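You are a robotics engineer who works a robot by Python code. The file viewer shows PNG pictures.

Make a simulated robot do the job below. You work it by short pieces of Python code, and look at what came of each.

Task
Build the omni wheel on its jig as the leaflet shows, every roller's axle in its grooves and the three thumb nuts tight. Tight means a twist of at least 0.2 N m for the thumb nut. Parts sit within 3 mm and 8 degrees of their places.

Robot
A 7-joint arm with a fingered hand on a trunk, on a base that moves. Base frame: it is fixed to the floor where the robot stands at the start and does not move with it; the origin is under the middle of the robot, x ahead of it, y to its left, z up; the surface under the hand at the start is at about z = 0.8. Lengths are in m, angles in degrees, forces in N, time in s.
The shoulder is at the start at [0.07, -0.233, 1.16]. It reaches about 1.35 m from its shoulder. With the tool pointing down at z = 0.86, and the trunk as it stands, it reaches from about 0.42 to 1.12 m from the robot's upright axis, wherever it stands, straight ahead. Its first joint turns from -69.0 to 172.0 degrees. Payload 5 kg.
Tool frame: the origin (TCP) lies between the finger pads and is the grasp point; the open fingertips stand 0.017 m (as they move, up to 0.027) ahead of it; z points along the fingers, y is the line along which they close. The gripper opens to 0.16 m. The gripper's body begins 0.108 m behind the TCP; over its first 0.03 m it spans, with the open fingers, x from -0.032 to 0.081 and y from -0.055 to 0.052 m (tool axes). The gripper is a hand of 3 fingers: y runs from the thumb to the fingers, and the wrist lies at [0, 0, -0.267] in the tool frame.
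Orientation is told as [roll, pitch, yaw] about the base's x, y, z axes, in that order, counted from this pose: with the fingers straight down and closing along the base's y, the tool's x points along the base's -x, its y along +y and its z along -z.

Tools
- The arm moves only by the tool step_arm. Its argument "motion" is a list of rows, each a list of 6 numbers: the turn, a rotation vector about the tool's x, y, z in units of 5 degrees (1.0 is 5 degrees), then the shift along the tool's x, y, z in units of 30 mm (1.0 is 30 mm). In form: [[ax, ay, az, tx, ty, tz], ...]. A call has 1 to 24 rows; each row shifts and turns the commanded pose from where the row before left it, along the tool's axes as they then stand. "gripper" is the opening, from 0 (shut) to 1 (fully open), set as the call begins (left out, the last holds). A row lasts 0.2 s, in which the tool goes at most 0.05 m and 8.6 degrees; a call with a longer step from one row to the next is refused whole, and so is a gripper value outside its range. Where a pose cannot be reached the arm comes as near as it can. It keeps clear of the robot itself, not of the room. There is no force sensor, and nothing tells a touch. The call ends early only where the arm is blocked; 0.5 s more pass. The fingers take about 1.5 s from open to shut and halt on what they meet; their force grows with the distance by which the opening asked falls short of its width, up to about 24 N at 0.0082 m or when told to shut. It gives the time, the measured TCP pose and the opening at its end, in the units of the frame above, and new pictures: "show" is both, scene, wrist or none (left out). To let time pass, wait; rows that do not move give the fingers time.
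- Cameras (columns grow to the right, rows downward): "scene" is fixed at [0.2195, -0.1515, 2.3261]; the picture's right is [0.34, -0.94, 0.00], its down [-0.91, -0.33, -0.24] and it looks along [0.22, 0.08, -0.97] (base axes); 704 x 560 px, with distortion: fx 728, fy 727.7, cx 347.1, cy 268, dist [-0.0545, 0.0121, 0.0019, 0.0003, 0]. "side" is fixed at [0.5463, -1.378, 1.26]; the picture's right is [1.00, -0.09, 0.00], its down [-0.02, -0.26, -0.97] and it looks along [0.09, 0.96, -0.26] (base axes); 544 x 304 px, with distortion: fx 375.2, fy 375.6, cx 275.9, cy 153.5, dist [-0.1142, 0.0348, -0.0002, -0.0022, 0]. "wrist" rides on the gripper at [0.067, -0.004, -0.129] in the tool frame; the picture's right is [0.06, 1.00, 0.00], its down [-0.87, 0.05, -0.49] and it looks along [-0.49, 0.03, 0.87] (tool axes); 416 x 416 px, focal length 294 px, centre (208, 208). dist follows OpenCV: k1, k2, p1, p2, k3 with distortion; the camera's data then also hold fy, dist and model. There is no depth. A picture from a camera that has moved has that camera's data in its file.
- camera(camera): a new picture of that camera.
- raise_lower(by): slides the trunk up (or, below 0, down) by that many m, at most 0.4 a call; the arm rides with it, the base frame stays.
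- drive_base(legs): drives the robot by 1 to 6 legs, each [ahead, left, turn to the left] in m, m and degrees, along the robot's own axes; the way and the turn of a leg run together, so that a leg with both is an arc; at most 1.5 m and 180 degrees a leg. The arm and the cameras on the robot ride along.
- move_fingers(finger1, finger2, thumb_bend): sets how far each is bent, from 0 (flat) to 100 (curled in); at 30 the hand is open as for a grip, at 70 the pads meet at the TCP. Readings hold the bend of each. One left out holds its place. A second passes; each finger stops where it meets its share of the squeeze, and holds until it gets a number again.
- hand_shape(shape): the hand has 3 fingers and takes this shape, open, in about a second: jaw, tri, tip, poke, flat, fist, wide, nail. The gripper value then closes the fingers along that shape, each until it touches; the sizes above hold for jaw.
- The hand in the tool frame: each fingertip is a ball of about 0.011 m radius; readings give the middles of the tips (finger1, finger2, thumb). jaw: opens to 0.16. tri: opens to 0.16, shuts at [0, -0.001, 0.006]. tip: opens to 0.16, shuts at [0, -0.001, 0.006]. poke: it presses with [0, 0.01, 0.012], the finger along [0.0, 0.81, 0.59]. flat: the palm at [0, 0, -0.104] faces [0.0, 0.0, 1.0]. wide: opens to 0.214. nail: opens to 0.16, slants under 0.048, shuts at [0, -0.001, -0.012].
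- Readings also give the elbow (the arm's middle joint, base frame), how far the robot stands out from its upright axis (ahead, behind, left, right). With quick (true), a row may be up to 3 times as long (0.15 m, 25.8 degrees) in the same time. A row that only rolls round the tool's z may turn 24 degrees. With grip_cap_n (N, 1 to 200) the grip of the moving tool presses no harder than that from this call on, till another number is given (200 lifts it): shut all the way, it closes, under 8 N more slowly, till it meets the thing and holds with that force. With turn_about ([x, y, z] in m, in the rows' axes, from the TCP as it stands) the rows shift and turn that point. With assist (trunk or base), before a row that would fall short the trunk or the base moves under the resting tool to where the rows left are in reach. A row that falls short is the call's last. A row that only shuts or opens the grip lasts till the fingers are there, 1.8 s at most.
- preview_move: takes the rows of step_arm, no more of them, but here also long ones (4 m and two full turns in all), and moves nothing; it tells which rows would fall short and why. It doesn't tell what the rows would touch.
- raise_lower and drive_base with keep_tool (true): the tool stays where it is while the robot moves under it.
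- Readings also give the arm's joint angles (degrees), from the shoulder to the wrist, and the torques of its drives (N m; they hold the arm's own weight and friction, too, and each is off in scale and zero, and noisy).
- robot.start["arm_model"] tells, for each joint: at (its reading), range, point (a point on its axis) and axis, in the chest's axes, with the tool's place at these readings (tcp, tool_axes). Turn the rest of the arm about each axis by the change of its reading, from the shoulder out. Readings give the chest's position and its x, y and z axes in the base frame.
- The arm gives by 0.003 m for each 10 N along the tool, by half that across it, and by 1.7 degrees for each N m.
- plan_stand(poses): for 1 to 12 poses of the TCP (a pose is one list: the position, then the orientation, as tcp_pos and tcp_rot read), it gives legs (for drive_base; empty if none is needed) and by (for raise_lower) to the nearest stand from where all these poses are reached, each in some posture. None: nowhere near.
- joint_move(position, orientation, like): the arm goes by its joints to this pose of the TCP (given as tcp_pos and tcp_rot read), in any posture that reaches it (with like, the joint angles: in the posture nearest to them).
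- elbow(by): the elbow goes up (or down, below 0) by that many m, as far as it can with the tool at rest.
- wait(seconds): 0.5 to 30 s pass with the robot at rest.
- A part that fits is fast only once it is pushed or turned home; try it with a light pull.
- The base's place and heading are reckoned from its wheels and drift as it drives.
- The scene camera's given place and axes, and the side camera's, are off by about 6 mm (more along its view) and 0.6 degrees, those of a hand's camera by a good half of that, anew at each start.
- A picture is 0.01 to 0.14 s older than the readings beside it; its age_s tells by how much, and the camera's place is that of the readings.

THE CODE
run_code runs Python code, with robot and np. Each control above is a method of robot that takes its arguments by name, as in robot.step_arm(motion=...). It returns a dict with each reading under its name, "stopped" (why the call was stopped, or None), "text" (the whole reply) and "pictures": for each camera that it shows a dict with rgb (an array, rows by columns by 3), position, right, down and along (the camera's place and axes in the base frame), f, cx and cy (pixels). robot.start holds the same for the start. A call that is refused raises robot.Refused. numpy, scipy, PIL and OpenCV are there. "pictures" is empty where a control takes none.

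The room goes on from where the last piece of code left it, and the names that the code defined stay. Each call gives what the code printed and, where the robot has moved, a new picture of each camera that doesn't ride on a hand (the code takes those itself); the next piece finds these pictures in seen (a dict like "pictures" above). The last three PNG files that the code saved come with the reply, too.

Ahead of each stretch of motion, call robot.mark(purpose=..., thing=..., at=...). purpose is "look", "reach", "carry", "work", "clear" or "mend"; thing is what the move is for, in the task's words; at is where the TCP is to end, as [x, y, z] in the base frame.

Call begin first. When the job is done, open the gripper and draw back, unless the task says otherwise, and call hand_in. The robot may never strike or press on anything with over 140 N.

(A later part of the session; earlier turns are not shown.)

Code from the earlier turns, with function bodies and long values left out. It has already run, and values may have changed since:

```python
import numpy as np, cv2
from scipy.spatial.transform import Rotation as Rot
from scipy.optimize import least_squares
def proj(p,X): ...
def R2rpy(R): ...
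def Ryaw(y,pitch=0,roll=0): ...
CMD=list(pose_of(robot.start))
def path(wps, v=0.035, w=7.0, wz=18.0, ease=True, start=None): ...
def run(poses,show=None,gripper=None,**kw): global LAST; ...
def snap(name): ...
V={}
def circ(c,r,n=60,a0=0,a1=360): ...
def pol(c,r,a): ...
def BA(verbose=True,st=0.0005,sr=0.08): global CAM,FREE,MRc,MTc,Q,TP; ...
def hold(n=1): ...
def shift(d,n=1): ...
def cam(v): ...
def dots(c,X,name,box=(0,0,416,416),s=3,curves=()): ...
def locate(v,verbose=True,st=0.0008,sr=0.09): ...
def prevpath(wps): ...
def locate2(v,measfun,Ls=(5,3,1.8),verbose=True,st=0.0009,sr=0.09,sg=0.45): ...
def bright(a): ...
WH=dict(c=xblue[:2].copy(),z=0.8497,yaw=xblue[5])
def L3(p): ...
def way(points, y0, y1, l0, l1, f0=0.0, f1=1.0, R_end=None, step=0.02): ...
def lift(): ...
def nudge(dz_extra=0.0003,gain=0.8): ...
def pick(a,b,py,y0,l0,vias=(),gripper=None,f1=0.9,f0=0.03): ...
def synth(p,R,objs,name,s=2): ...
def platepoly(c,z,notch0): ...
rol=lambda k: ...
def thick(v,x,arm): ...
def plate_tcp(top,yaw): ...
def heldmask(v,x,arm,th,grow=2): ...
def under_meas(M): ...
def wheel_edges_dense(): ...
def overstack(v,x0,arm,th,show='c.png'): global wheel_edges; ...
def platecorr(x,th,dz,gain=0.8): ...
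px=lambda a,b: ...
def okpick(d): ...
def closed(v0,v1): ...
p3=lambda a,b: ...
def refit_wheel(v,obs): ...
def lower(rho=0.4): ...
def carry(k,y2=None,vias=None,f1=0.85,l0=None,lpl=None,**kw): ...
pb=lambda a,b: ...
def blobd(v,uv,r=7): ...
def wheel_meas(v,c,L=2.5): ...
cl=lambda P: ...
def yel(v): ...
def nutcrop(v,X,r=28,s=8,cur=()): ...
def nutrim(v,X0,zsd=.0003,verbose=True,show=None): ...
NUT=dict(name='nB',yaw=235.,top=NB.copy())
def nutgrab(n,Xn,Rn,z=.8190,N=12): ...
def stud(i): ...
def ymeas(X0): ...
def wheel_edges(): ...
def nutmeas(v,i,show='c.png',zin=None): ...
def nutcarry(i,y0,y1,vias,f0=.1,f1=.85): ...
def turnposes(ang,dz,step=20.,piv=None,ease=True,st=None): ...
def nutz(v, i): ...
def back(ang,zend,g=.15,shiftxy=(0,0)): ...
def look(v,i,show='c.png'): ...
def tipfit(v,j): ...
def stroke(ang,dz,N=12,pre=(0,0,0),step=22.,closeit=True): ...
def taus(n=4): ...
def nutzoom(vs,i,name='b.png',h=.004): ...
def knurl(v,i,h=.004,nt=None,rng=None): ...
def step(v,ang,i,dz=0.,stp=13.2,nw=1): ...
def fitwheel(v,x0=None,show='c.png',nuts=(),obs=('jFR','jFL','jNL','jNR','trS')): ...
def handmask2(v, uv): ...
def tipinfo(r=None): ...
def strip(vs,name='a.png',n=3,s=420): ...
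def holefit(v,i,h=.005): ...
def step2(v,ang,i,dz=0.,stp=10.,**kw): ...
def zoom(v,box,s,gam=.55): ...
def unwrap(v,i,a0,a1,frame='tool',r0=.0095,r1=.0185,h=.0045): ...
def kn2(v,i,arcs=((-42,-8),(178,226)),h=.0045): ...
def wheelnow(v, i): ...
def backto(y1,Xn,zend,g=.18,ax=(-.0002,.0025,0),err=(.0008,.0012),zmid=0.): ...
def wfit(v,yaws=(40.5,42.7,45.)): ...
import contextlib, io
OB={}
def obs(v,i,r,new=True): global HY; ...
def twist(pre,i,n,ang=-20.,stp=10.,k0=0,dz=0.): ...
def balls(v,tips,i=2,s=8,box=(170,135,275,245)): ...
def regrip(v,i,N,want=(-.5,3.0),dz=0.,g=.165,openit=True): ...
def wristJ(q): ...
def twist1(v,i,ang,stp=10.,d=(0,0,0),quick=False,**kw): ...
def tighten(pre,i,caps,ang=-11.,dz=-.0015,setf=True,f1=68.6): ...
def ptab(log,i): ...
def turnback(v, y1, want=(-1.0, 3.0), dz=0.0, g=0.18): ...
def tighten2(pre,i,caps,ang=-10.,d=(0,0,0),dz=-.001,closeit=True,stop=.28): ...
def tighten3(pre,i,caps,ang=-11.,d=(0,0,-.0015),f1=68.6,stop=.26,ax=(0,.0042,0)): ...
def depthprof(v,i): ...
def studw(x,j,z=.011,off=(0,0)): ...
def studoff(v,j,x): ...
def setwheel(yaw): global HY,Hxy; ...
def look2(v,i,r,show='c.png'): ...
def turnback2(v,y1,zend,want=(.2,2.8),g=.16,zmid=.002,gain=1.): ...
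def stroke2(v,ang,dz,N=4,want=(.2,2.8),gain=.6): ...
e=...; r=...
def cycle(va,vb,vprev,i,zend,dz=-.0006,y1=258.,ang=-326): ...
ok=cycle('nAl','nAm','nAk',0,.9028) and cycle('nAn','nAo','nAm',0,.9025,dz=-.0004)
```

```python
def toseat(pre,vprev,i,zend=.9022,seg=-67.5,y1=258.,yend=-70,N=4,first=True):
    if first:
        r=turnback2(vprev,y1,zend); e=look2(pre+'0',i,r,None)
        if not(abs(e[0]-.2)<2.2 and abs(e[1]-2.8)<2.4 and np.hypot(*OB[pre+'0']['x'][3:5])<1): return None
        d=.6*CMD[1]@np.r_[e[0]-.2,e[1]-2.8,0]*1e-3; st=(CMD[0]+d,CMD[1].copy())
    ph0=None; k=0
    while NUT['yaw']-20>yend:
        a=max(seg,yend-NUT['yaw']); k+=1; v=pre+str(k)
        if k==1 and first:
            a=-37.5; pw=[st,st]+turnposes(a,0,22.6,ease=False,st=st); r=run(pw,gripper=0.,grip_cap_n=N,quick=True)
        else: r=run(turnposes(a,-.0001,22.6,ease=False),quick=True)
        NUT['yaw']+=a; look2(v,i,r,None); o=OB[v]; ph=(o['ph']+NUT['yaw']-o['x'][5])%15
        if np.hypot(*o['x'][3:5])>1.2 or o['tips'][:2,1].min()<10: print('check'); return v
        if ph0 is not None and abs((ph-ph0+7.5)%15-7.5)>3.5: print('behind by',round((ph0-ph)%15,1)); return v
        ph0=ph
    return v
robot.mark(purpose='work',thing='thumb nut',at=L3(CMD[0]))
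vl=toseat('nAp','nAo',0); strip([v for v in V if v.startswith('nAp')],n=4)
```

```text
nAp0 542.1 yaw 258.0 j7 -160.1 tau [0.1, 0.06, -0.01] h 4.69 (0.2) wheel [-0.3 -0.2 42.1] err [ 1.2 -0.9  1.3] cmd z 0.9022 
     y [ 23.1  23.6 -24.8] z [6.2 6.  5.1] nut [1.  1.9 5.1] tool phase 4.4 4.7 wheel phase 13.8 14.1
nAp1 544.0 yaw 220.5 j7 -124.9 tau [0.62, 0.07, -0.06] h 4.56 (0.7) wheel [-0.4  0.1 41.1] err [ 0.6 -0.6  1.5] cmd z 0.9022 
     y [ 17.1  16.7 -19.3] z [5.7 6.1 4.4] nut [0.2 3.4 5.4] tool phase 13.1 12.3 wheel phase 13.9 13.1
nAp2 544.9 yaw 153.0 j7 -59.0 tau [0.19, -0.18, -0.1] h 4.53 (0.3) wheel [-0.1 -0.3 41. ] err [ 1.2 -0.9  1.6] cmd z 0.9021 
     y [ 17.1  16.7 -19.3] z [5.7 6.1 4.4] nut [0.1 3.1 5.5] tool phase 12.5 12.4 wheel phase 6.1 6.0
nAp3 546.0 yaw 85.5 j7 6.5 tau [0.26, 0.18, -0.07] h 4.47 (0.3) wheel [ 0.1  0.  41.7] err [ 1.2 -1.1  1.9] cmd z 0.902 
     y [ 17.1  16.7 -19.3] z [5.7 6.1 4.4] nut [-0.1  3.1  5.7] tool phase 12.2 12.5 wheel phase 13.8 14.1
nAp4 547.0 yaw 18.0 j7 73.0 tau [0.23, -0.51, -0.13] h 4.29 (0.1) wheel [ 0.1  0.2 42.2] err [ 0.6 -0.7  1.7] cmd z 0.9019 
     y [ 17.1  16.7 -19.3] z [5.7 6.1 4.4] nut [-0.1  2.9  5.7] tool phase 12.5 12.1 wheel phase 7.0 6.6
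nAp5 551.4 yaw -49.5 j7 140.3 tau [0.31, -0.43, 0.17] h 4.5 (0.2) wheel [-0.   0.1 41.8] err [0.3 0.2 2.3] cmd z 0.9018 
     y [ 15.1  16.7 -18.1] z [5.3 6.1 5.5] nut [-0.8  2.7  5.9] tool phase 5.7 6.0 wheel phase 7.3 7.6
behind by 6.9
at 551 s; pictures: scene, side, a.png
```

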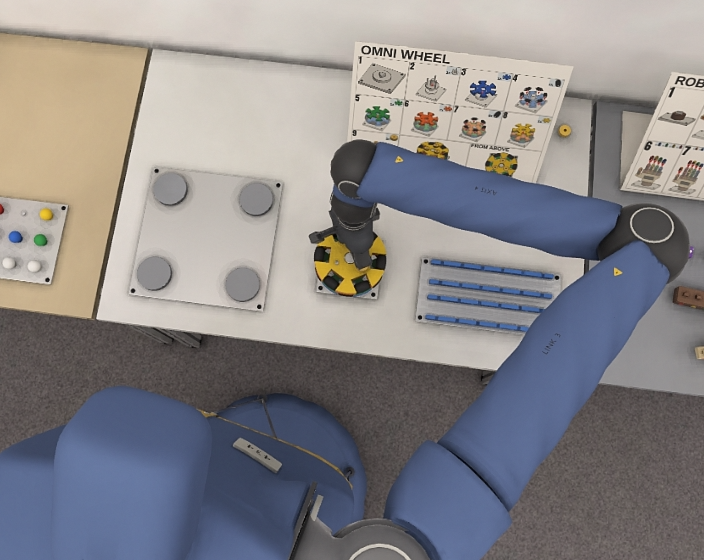

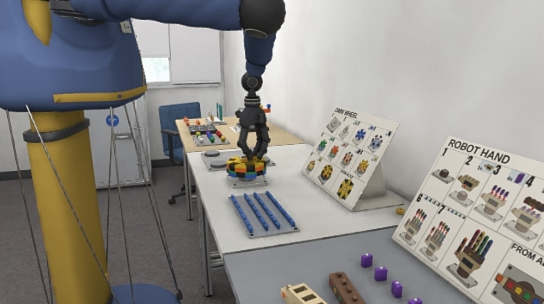

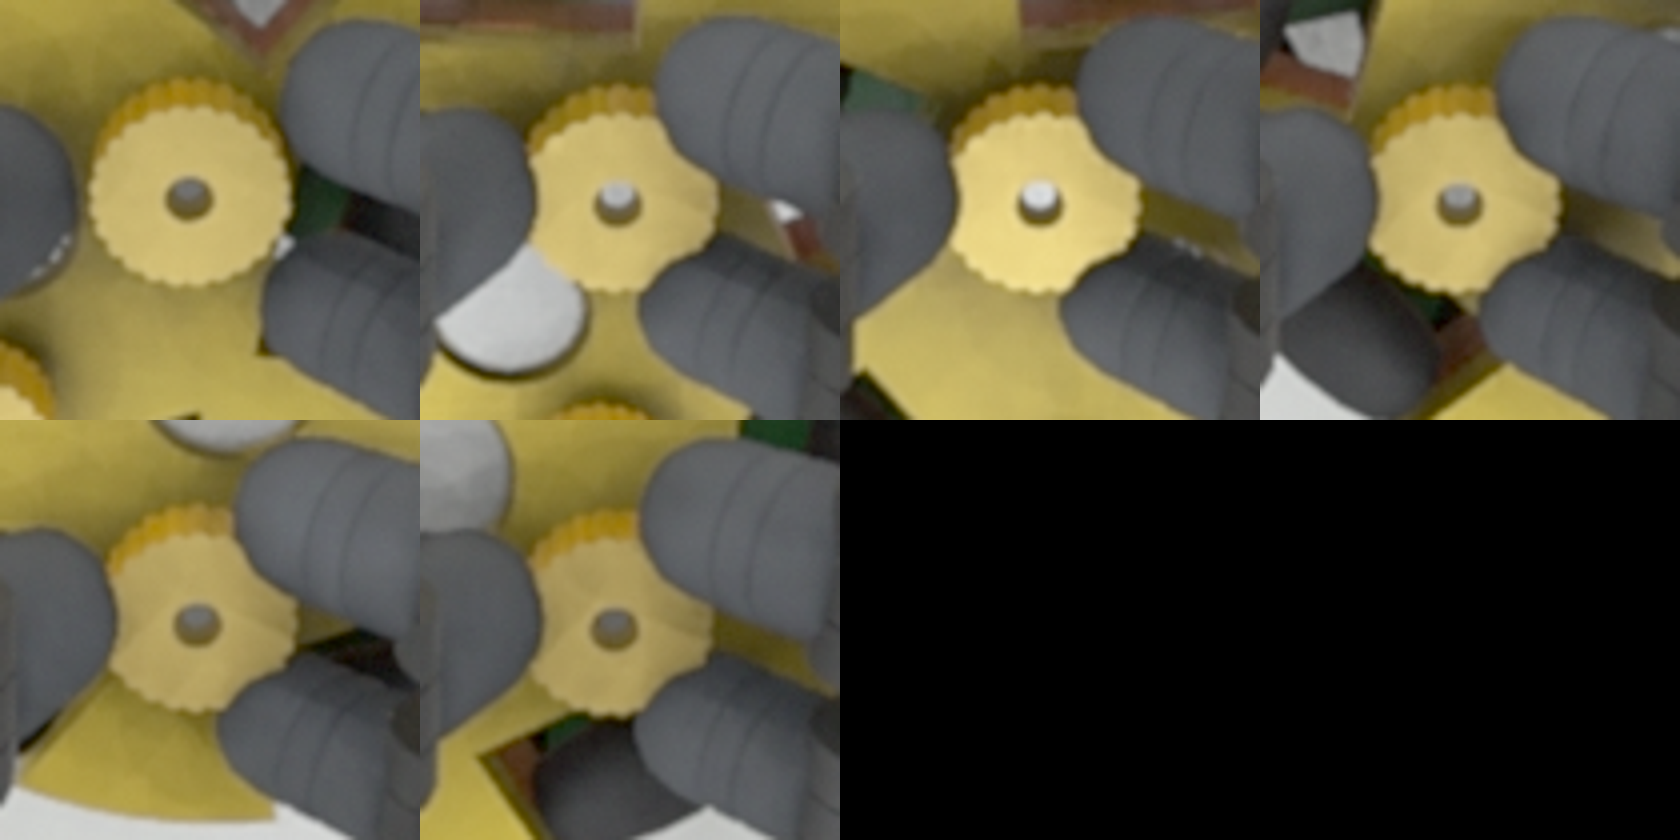

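```python
def cwstop(v,i,y1,want=(0,3.6),ystop=40.2):
    # where the nut must sit in the tool now, so that it sits at 'want' once the wheel has turned to its clockwise stop
    x=OB[v]['x']; d=pol([0,0,0],.03,ystop-30+120*i)-pol([0,0,0],.03,x[5]-30+120*i); return np.array(want)-(Ryaw(y1).T@d)[:2]*1000
w=cwstop(vl,0,246); print(w)
r=turnback2(vl,246.,.9016,want=w,g=.17); e=look2('nAq',0,r)
```

```text
[0.7043 3.1065]
nAq 555.9 yaw 246.0 j7 -150.1 tau [0.04, -0.06, 0.13] h 4.94 (0.0) wheel [ 0.1 -0.5 42.3] err [ 1.1 -0.3  1.8] cmd z 0.9016 
     y [ 23.8  24.3 -25.3] z [6.3 5.8 4.5] nut [1.  2.1 4.7] tool phase 0.3 0.3 wheel phase 6.7 6.7
at 556 s; pictures: scene, side, c.png
```

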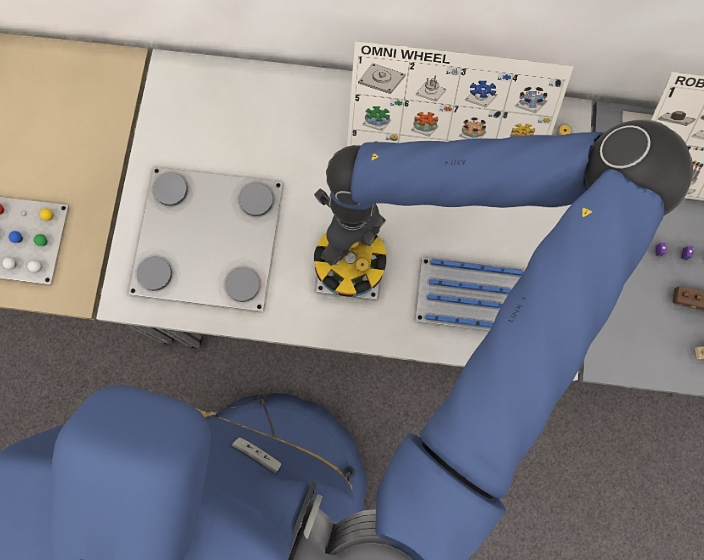

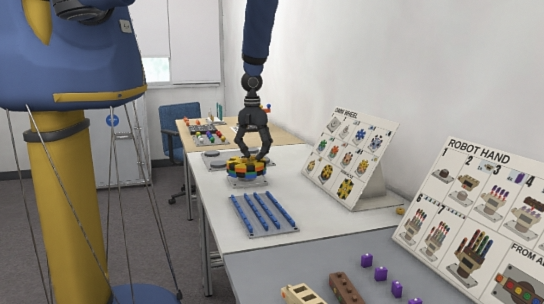

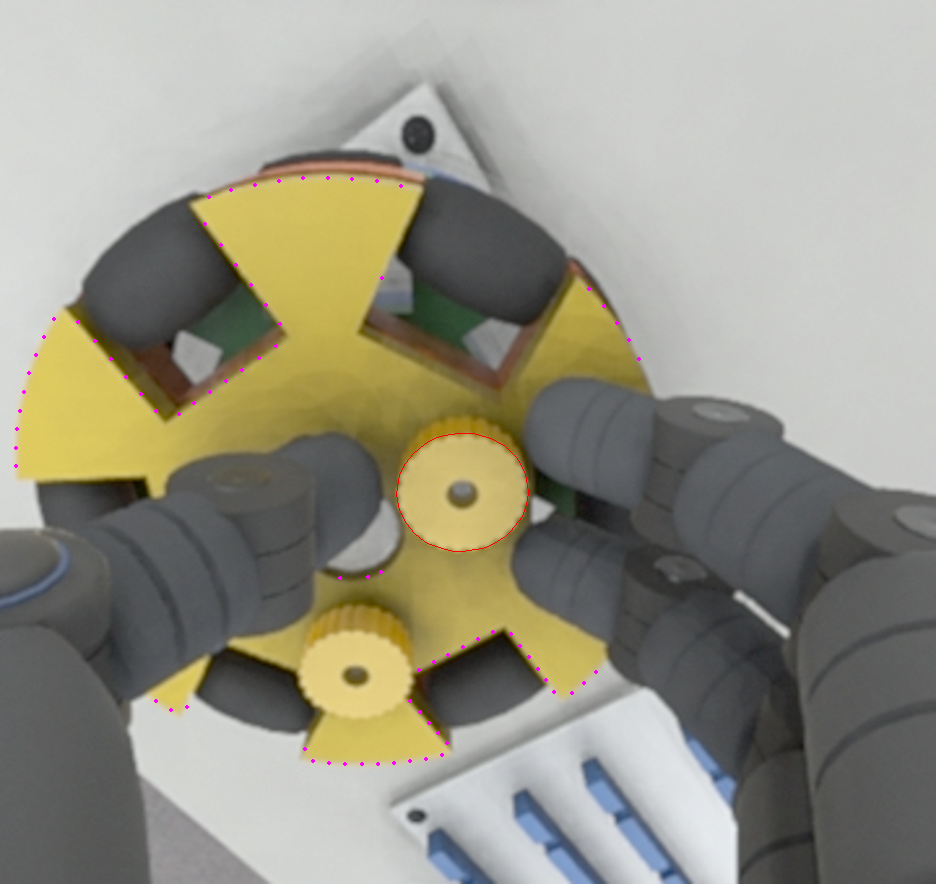

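```python
def steps(pre,i,caps,ang=-10.,k0=0,d=(0,0,0)):
    for k,N in enumerate(caps):
        pw=turnposes(ang,0,abs(ang),ease=False); pw=[(p+np.array(d)*(k==0),R) for p,R in pw]
        r=run(pw,quick=True,grip_cap_n=N); NUT['yaw']+=ang; v=pre+str(k0+k); snap(v); LOG.append((v,r,N,CMD[0][2],NUT['yaw']))
        T=np.array(tipinfo(r))
        if T[:2,1].min()<7 or T[2,1]>-10 or np.abs(r['joint torques'][4:6]).max()>3.5: print('stop'); break
def showlog(i):
    ptab(LOG,i); print('lag',[round((l[1]['tcp_rot'][2]-l[4]+180)%360-180,1) for l in LOG]); LOG.clear(); setwheel(WH['yaw'])
LOG=[]; NUT['ax']=np.array([.0003,.003,0])
d=.7*CMD[1]@np.r_[e[0]-.9,e[1]-2.6,0]*1e-3; st=(CMD[0]+d,CMD[1].copy()); robot.mark(purpose='work',thing='thumb nut',at=L3(st[0]))
r=run([st]*3,gripper=0.,grip_cap_n=4); snap('nAr'); LOG.append(('nAr',r,4,CMD[0][2],NUT['yaw']))
steps('nAs',0,(4,4,6,6)); showlog(0)
```

```text
nAr 557.3 N 4 yaw 246.0 tau [0.34, 0.24, 0.02] phase 7.0 7.2 wheel [ 0.  -0.8 42.1] dz 0.8 y [ 18.5  16.9 -19.2] z [7.  5.3 4.6] nut [0.7 2.7 4.4]
nAs0 557.9 N 4 yaw 236.0 tau [0.29, 0.3, 0.06] phase 7.9 7.6 wheel [ 0.  -0.4 41.9] dz 0.2 y [ 17.   17.4 -19.2] z [5.7 5.6 4.6] nut [0.1 2.8 4.9]
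nAs1 559.0 N 4 yaw 226.0 tau [0.52, 0.76, 0.26] phase 12.8 14.7 wheel [-0.1 -0.  40.3] dz 0.0 y [ 17.   17.6 -19.2] z [5.7 7.3 4.6] nut [-0.2  3.3  5.4]
nAs2 559.6 N 6 yaw 216.0 tau [0.46, 0.65, 0.1] phase 3.1 1.7 wheel [-0.   0.2 40.2] dz 0.6 y [ 16.5  17.6 -19.2] z [7.1 7.3 4.6] nut [-0.6  3.6  5.8]
nAs3 560.2 N 6 yaw 206.0 tau [0.04, 1.3, 0.14] phase 8.9 8.0 wheel [ 0.2  0.3 39. ] dz 0.1 y [ 16.1  19.5 -19.2] z [5.6 6.3 4.6] nut [-0.4  3.5  4.9]
lag [-0.3, -0.4, 0.0, 0.0, -0.1]
at 560 s; pictures: scene, side, a.png
```

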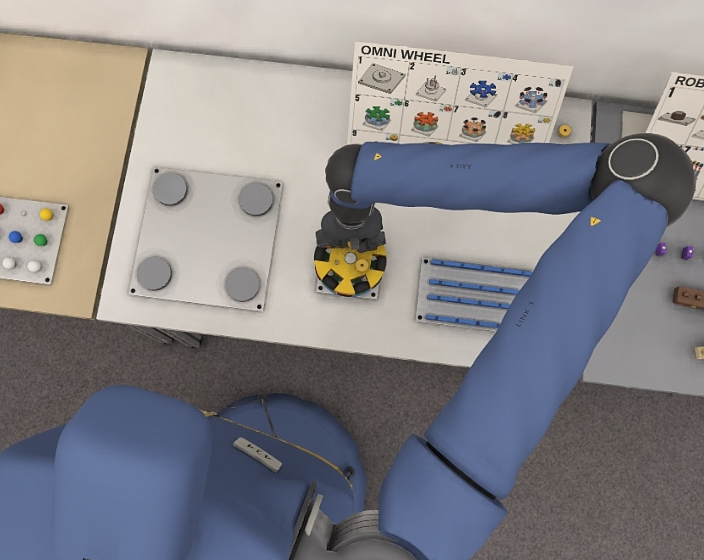

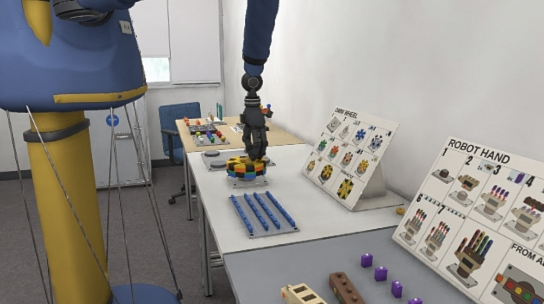

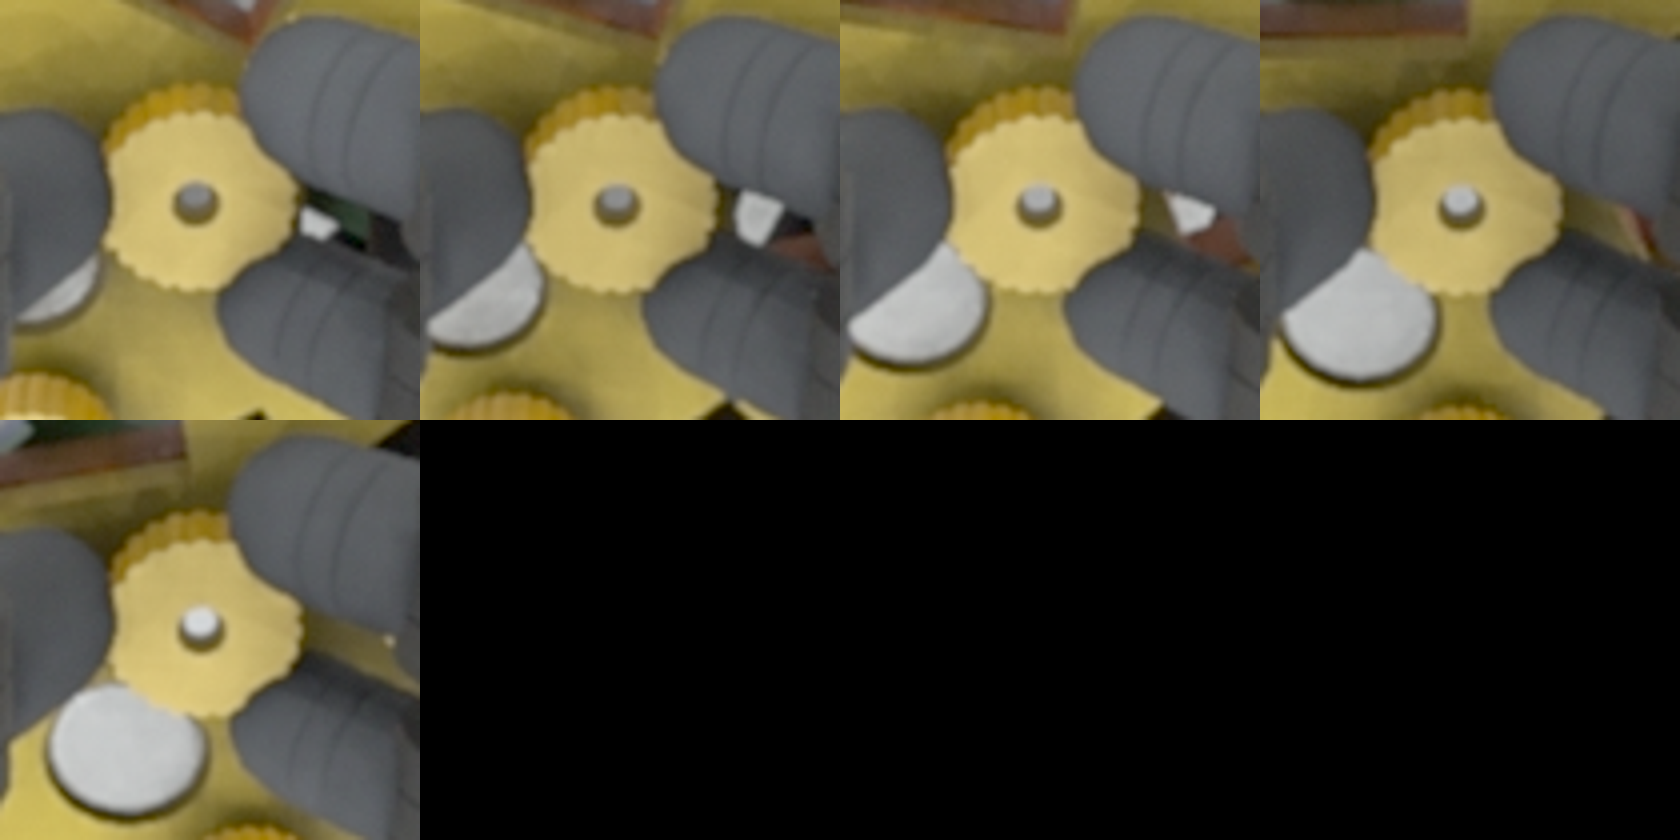

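```python
steps('nAs',0,(8,8,8,8),k0=4); showlog(0)
```

```text
nAs4 560.8 N 8 yaw 196.0 tau [0.04, 1.19, 0.07] phase 9.1 9.9 wheel [ 0.3 -0.  40.1] dz -0.0 y [ 13.3  16.  -16.5] z [5.8 5.7 5. ] nut [-0.4  3.5  5.1]
nAs5 561.4 N 8 yaw 186.0 tau [-0.13, 1.25, -0.06] phase 9.3 9.3 wheel [ 0.2  0.3 38.8] dz 1.1 y [ 12.8  16.1 -15.2] z [6.2 6.6 5.5] nut [-1.   3.8  5.7]
nAs6 561.9 N 8 yaw 176.0 tau [0.1, 1.04, 0.21] phase 9.8 9.4 wheel [ 0.1  0.1 39.8] dz 0.4 y [ 11.2  16.1 -15.2] z [4.7 6.6 5.5] nut [-1.1  3.6  5.5]
nAs7 562.5 N 8 yaw 166.0 tau [0.05, 1.41, 0.06] phase 0.1 14.5 wheel [-0.  -0.1 39.5] dz 0.4 y [ 11.2  17.3 -15.7] z [4.7 6.9 4.1] nut [-1.   3.9  5.5]
lag [0.1, -0.2, 0.0, 0.2]
at 562 s; pictures: scene, side, a.png
```

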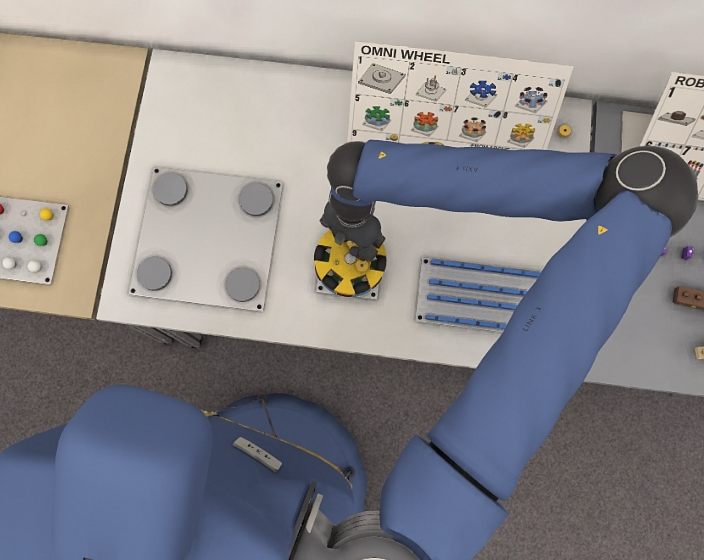

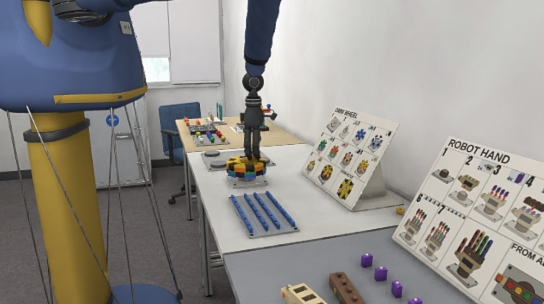

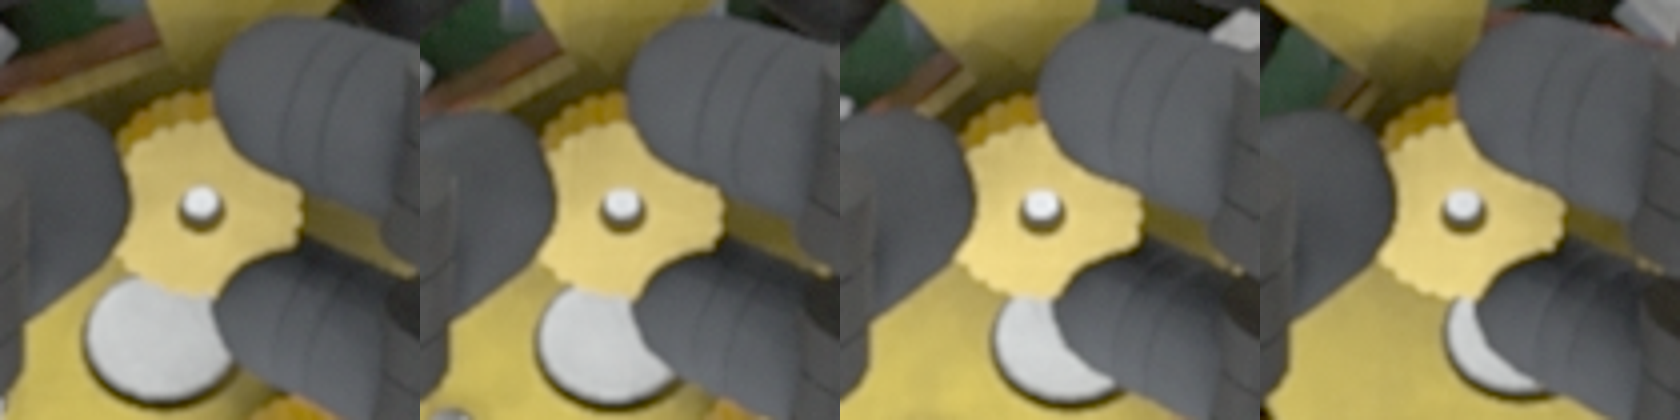

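```python
robot.mark(purpose='work',thing='thumb nut',at=L3(CMD[0]))
r=robot.move_fingers(finger1=68.4,finger2=70.5,thumb_bend=70.5); LAST=r; snap('nAt'); LOG.append(('nAt',r,8,CMD[0][2],NUT['yaw'])); NUT['ax']=np.array([0,.0038,0]); hi=0
for k,N in enumerate((11,14,14,14,14)):
    pw=turnposes(-10,-.0008 if k==0 else 0,10,ease=False); r=run(pw,quick=True,grip_cap_n=N); NUT['yaw']-=10; v='nAt%d'%k; snap(v); LOG.append((v,r,N,CMD[0][2],NUT['yaw']))
    T=np.array(tipinfo(r)); hi+=r['joint torques'][6]>=.3
    if T[1,1]<5 or T[0,1]<6.5 or T[2,1]>-9 or np.abs(r['joint torques'][4:6]).max()>4: print('stop'); break
    if hi>=2: break
r=run(hold(1)+shift([0,0,.002]),gripper=.17); snap('nAu'); LOG.append(('nAu',r,0,CMD[0][2],NUT['yaw'])); showlog(0)
```

```text
nAt 564.4 N 8 yaw 166.0 tau [0.16, -0.02, -0.07] phase 9.1 8.9 wheel [ 0.1  0.1 40.2] dz 0.2 y [ 14.4  16.5 -18.1] z [5.7 7.6 6.2] nut [0.6 3.5 6.5]
nAt0 565.1 N 11 yaw 156.0 tau [1.15, 0.4, 0.13] phase 14.9 14.5 wheel [-0.2 -0.2 40.6] dz 1.0 y [ 14.4  17.  -18.1] z [5.7 7.1 6.2] nut [0.9 3.7 4.5]
nAt1 566.4 N 14 yaw 146.0 tau [0.91, 0.83, -0.03] phase 7.3 6.4 wheel [ 0.1 -0.3 41.4] dz 1.4 y [ 15.2  18.1 -20.3] z [7.3 6.6 6.9] nut [0.2 3.  5. ]
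nAt2 567.4 N 14 yaw 136.0 tau [0.85, -0.35, 0.64] phase 4.2 3.8 wheel [ 0.2  0.2 38.9] dz 1.3 y [ 16.2  17.1 -19.1] z [7.4 7.  7. ] nut [1.1 3.5 5.5]
nAt3 568.5 N 14 yaw 126.0 tau [0.08, -2.15, 2.35] phase 10.8 10.9 wheel [-0.4 -0.3 38. ] dz 3.4 y [ 16.2  15.9 -18.8] z [7.4 6.8 7. ] nut [3.1 2.8 4.9]
nAu 570.9 N 0 yaw 126.0 tau [0.11, 0.11, 0.04] phase 13.1 12.2 wheel [ 0.3  0.1 39.4] dz 0.3 y [ 23.6  24.2 -24.9] z [6.8 6.3 5.6] nut [2.  3.8 6.8]
lag [0.1, -0.2, 0.0, 0.7, 2.5, -0.2]
at 571 s; pictures: scene, side, a.png
```

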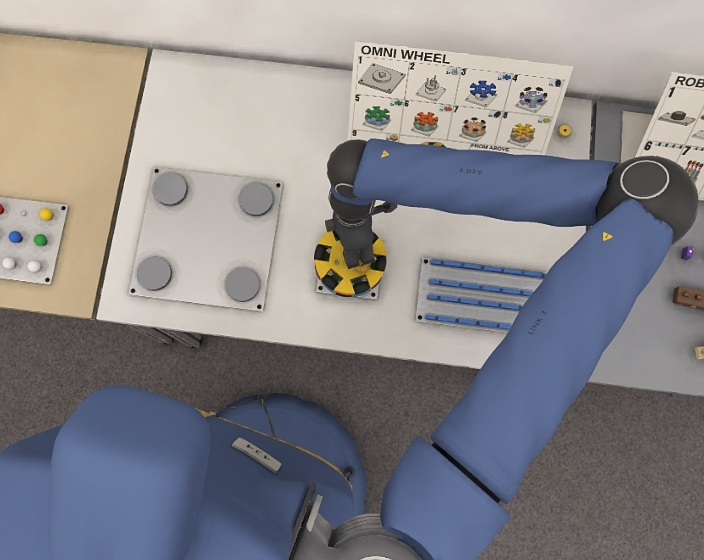

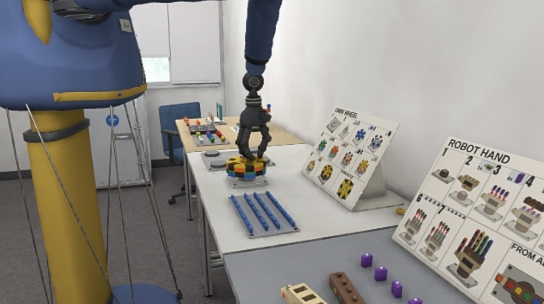

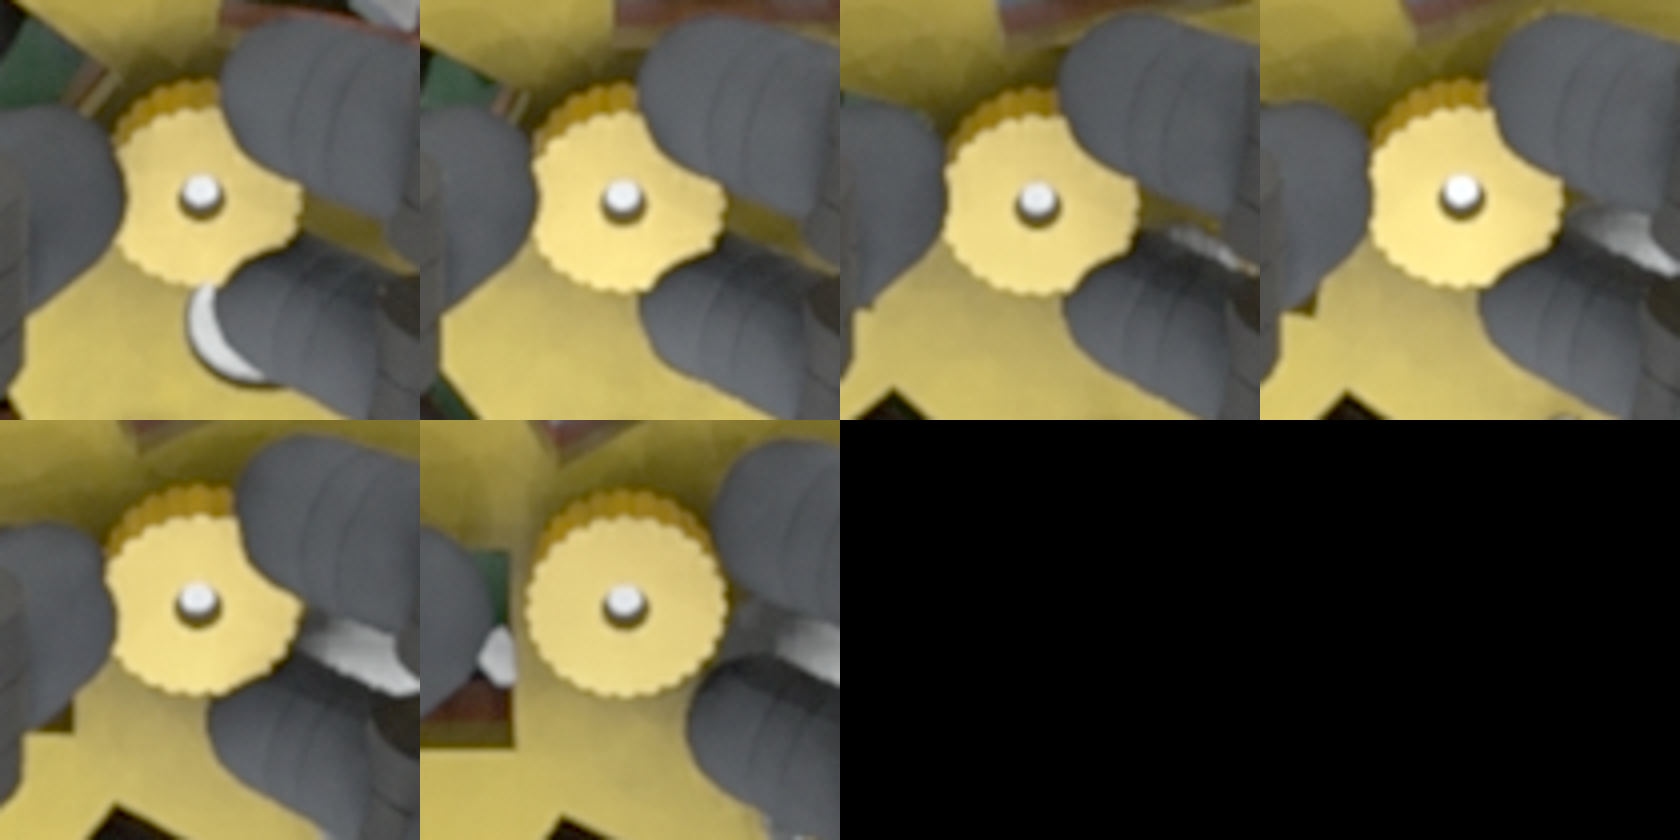

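```python
print(CMD[0]); w=cwstop('nAu',0,245,want=(0,3.0),ystop=39.8); print(w)
r=turnback2('nAu',245.,.9026,want=w,g=.17,zmid=.0015,gain=.8); e=look2('nAv',0,r)
```

```text
[ 0.5847 -0.0344  0.9028]
[-0.185   3.1275]
nAv 572.9 yaw 245.0 j7 -149.2 tau [0.15, 0.08, 0.14] h 4.15 (0.8) wheel [-0.2 -0.3 40.3] err [0.8 0.3 1.8] cmd z 0.9026 
     y [ 23.6  24.2 -26.4] z [6.8 6.3 4.8] nut [0.8 2.4 6.6] tool phase 7.4 7.8 wheel phase 12.9 13.3
at 573 s; pictures: scene, side, c.png
```

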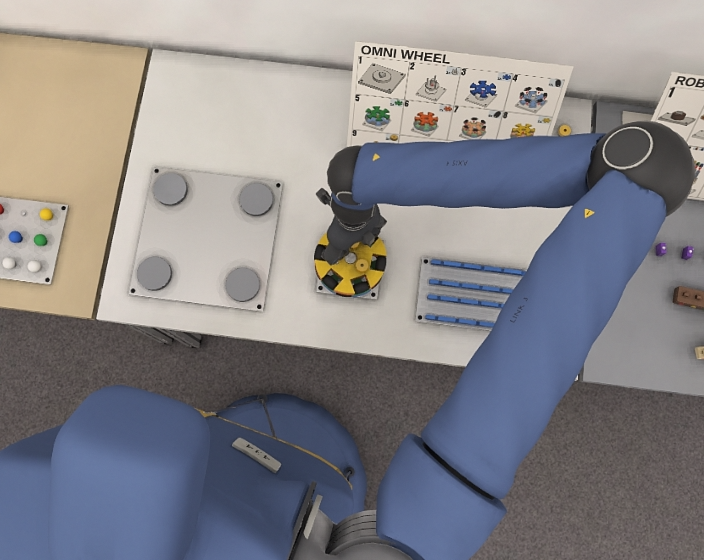

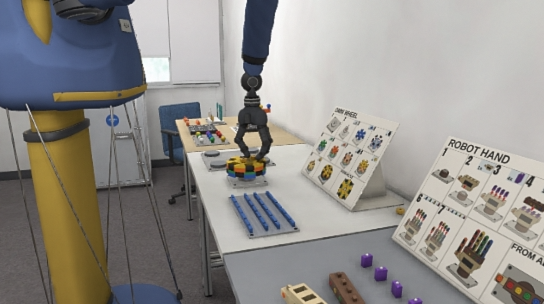

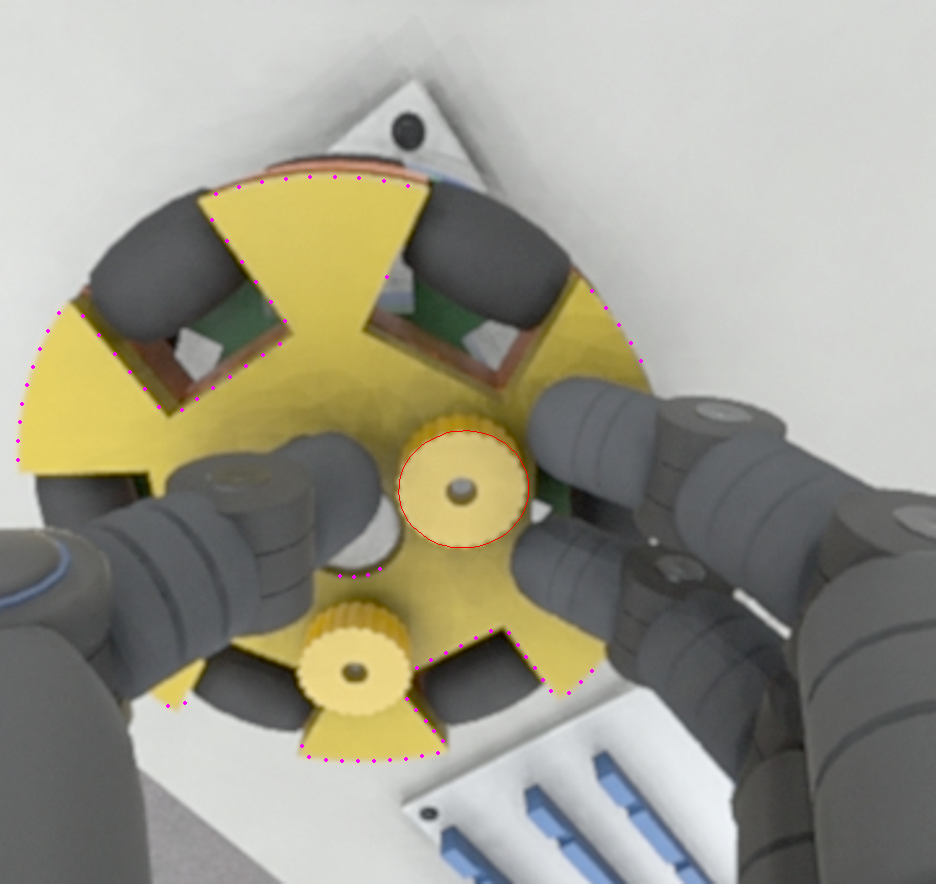

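```python
def slow(v,i,N,inc=(5,2.7,1.3,.6,.3,.1),nw=3,d=(0,0,0)):
    p0,R0=CMD[0].copy(),CMD[1].copy(); P=p0+R0@NUT['ax']; pw=[]
    for a in np.cumsum(inc):
        R=R0@Rot.from_euler('z',a,degrees=True).as_matrix(); pw.append((P-R@NUT['ax']+np.array(d),R))
    r=run(pw,grip_cap_n=N); NUT['yaw']-=sum(inc); rs=[r]+[robot.wait(seconds=.5) for j in range(nw)]; snap(v)
    with contextlib.redirect_stdout(io.StringIO()): obs(v,i,rs[-1],False)
    o=OB[v]; kk=kn2(v,i,arcs=((-38,-8),(182,222))); yy=R2rpy(TP[v][1])[2]; T=[a['joint torques'][6] for a in rs]
    print(v,rs[-1]['time_s'],'N',N,'yaw',round(NUT['yaw'],1),'tau7',T,'mean',round(np.mean(T),2),'lag',[round((a['tcp_rot'][2]-NUT['yaw']+180)%360-180,1) for a in rs],'t56',rs[-1]['joint torques'][4:6],'\n    phase',round((kk[0]-yy+o['x'][5])%15,1),round((kk[2]-yy+o['x'][5])%15,1),'wheel',o['x'][3:].round(1),'dz',round((rs[-1]['tcp_pos'][2]-CMD[0][2])*1000,1),'y',o['tips'][:,1],'z',o['tips'][:,2],'nut',o['e'].round(1),'w',rs[-1]['grip_width'])
    return np.mean(T)
NUT['ax']=np.array([.0003,.003,0]); robot.mark(purpose='work',thing='thumb nut',at=L3(CMD[0]))
r=run(hold(3),gripper=0.,grip_cap_n=4); print(r['joint torques'][6],r['tcp_rot'],tipinfo(r))
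slow('nAw0',0,4); slow('nAw1',0,4); slow('nAw2',0,7); strip(['nAw0','nAw1','nAw2'])
```

```text
-0.05 [0.4, 0.3, -115.4] [[15.2, 18.7, 6.9], [-15.1, 18.8, 6.2], [0.6, -19.8, 4.9]]
nAw0 577.0 N 4 yaw 235.0 tau7 [-0.02, -0.05, -0.07, 0.01] mean -0.03 lag [0.1, 0.1, 0.1, 0.1] t56 [-0.05, -0.38] 
    phase 12.8 13.4 wheel [-0.  -0.2 39.8] dz 1.0 y [ 17.4  17.3 -19.8] z [7.2 5.4 4.9] nut [0.4 2.3 5.9] w 0.0159
nAw1 579.8 N 4 yaw 225.0 tau7 [0.09, -0.04, -0.04, 0.09] mean 0.02 lag [0.0, 0.0, 0.0, 0.0] t56 [-0.03, 0.39] 
    phase 13.7 14.4 wheel [-0.   0.2 39.7] dz 2.7 y [ 17.   17.3 -19.6] z [6.  5.4 4.1] nut [0.4 2.6 7.2] w 0.0158
nAw2 582.6 N 7 yaw 215.0 tau7 [0.17, 0.03, 0.09, 0.07] mean 0.09 lag [0.1, 0.1, 0.1, 0.1] t56 [-0.28, 0.5] 
    phase 13.8 12.5 wheel [-0.1  0.1 39.6] dz 1.2 y [ 15.7  17.3 -19.6] z [6.5 5.4 4.1] nut [0.2 2.9 7.1] w 0.0151
at 583 s; pictures: scene, side, a.png
```

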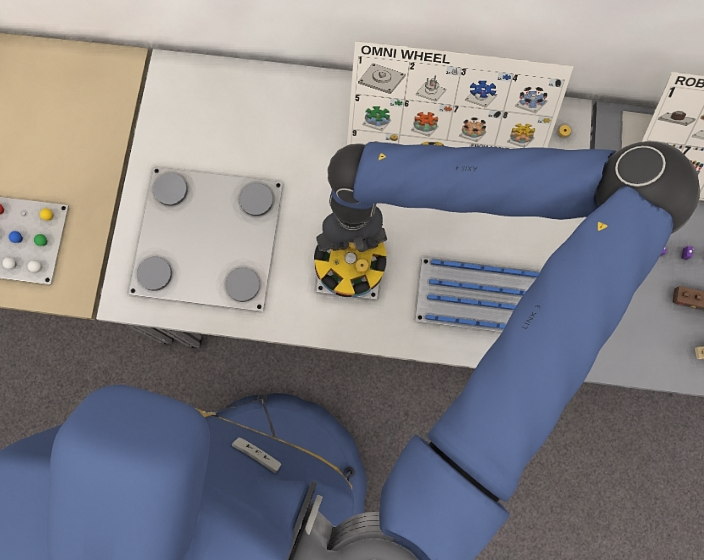

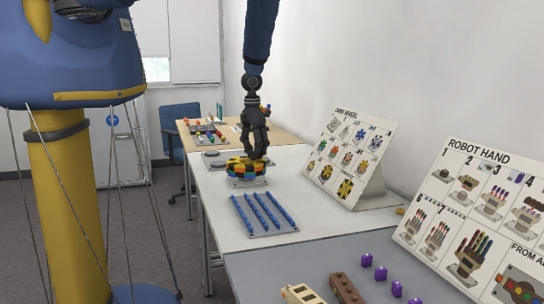

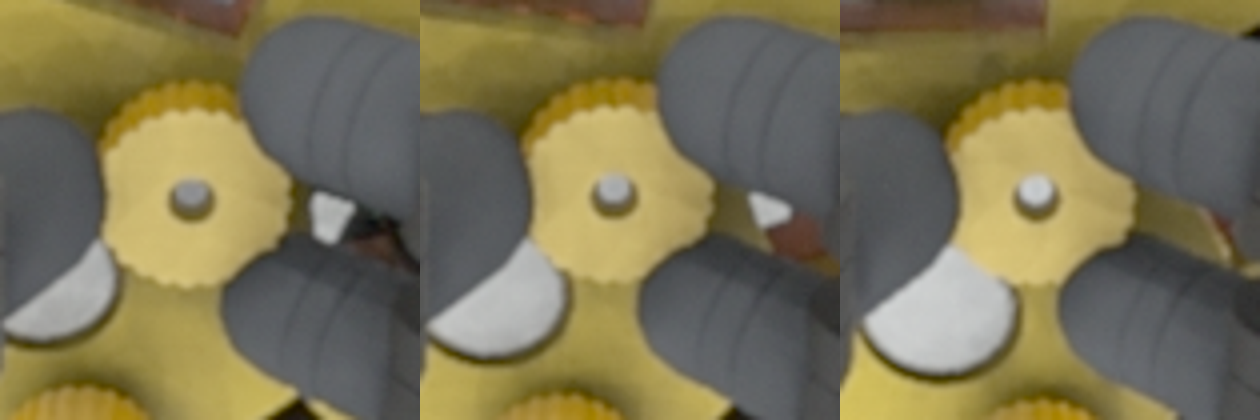

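```python
slow('nAw3',0,11,d=(0,0,-.0008),nw=2)
if min(OB['nAw3']['tips'][:2,1])>8: slow('nAw4',0,14,nw=2)
strip([v for v in ('nAw2','nAw3','nAw4') if v in V])
```

```text
nAw3 585.3 N 11 yaw 205.0 tau7 [0.32, 0.31, 0.28] mean 0.3 lag [0.5, 0.5, 0.5] t56 [-0.18, 0.51] 
    phase 1.4 0.6 wheel [ 0.2  0.  39.4] dz 1.8 y [ 15.   17.7 -18.2] z [5.9 5.3 3.2] nut [-0.1  3.2  6.6] w 0.0147
nAw4 587.5 N 14 yaw 195.0 tau7 [0.3, 0.31, 0.35] mean 0.32 lag [0.3, 0.3, 0.2] t56 [-0.59, 1.33] 
    phase 3.7 4.0 wheel [ 0.2 -0.  39.2] dz 1.2 y [ 13.9  17.7 -18.2] z [5.4 5.3 3.2] nut [-1.1  3.1  6.9] w 0.0143
at 588 s; pictures: scene, side, a.png
```

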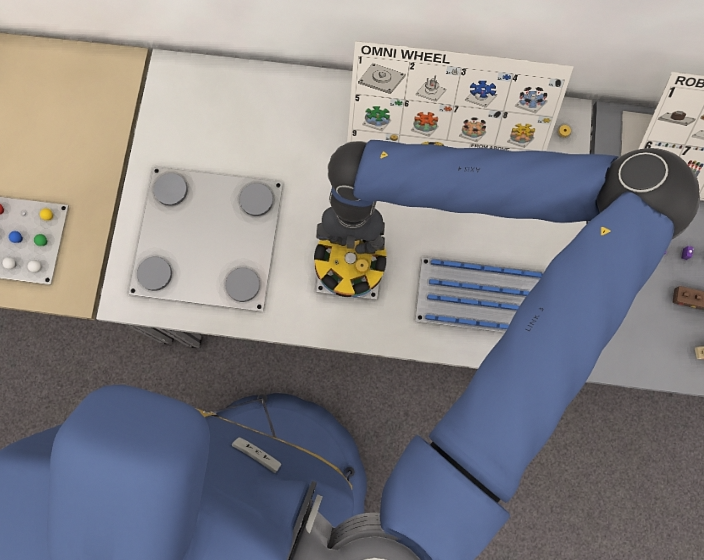

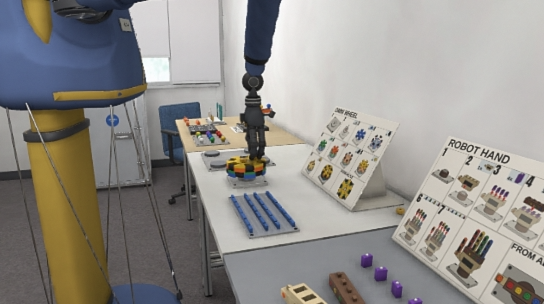

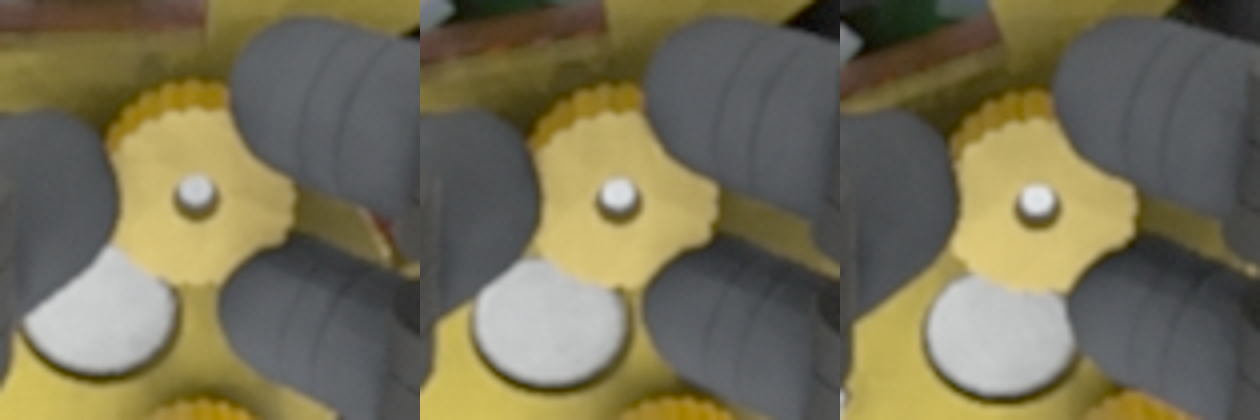

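```python
robot.mark(purpose='clear',thing='thumb nut',at=L3(CMD[0]+[0,0,.004]))
r=run(hold(1)+shift([0,0,.001]),gripper=.17); e=look2('nAx',0,r,None)
def hop(i,y1,z=.9024,want=(.2,2.9),err=(.001,.0008),g=.17):
    R1=Ryaw(y1); p1=np.r_[stud(i)[:2]-np.array(err),z]-R1@np.r_[want,0]*1e-3; p0=CMD[0].copy()
    pre=[(p0+[0,0,d],CMD[1].copy()) for d in (.006,.017)]
    w=way([p0+[0,0,.026],p1+[0,0,.027],p1+[0,0,.017]],NUT['yaw'],y1,0,0,.15,.92); w=[a for j,a in enumerate(w) if not(j<8 and a[0][2]<p0[2]+.018)]
    pw=pre+path(w,v=.038,w=8.,start=pre[-1])+[(p1+[0,0,d],R1) for d in (.008,.002,0)]
    s=prevpath(pw[:24]); print(len(pw),s)
    if not s.startswith('every'): return None
    robot.mark(purpose='reach',thing='thumb nut',at=L3(p1)); r=run(pw,gripper=g); NUT['yaw']=y1; NUT['ax']=np.r_[want,0]*1e-3; NUT['h']=.0042; return r
r=hop(2,108.); e=look2('nB2',2,r)
```

```text
nAx 588.9 yaw 195.0 j7 -101.7 tau [0.15, 0.11, 0.13] h 4.18 (0.5) wheel [ 0.1 -0.  39.6] err [ 0.9 -0.1  2.5] cmd z 0.9028 
     y [ 23.6  24.3 -25.4] z [6.1 6.5 4.3] nut [0.1 2.3 7.4] tool phase 9.2 9.5 wheel phase 3.8 4.1
17 every row is in reach
nB2 592.8 yaw 108.0 j7 -13.7 tau [0.1, -0.03, 0.01] h 3.75 (0.2) wheel [ 0.2  0.1 39.6] err [0.5 0.9 1.8] cmd z 0.9024 
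     y [ 23.6  24.3 -25.4] z [6.1 6.5 4.3] nut [0.4 2.5 6.7] tool phase 11.9 10.0 wheel phase 3.7 1.8
at 593 s; pictures: scene, side, c.png
```

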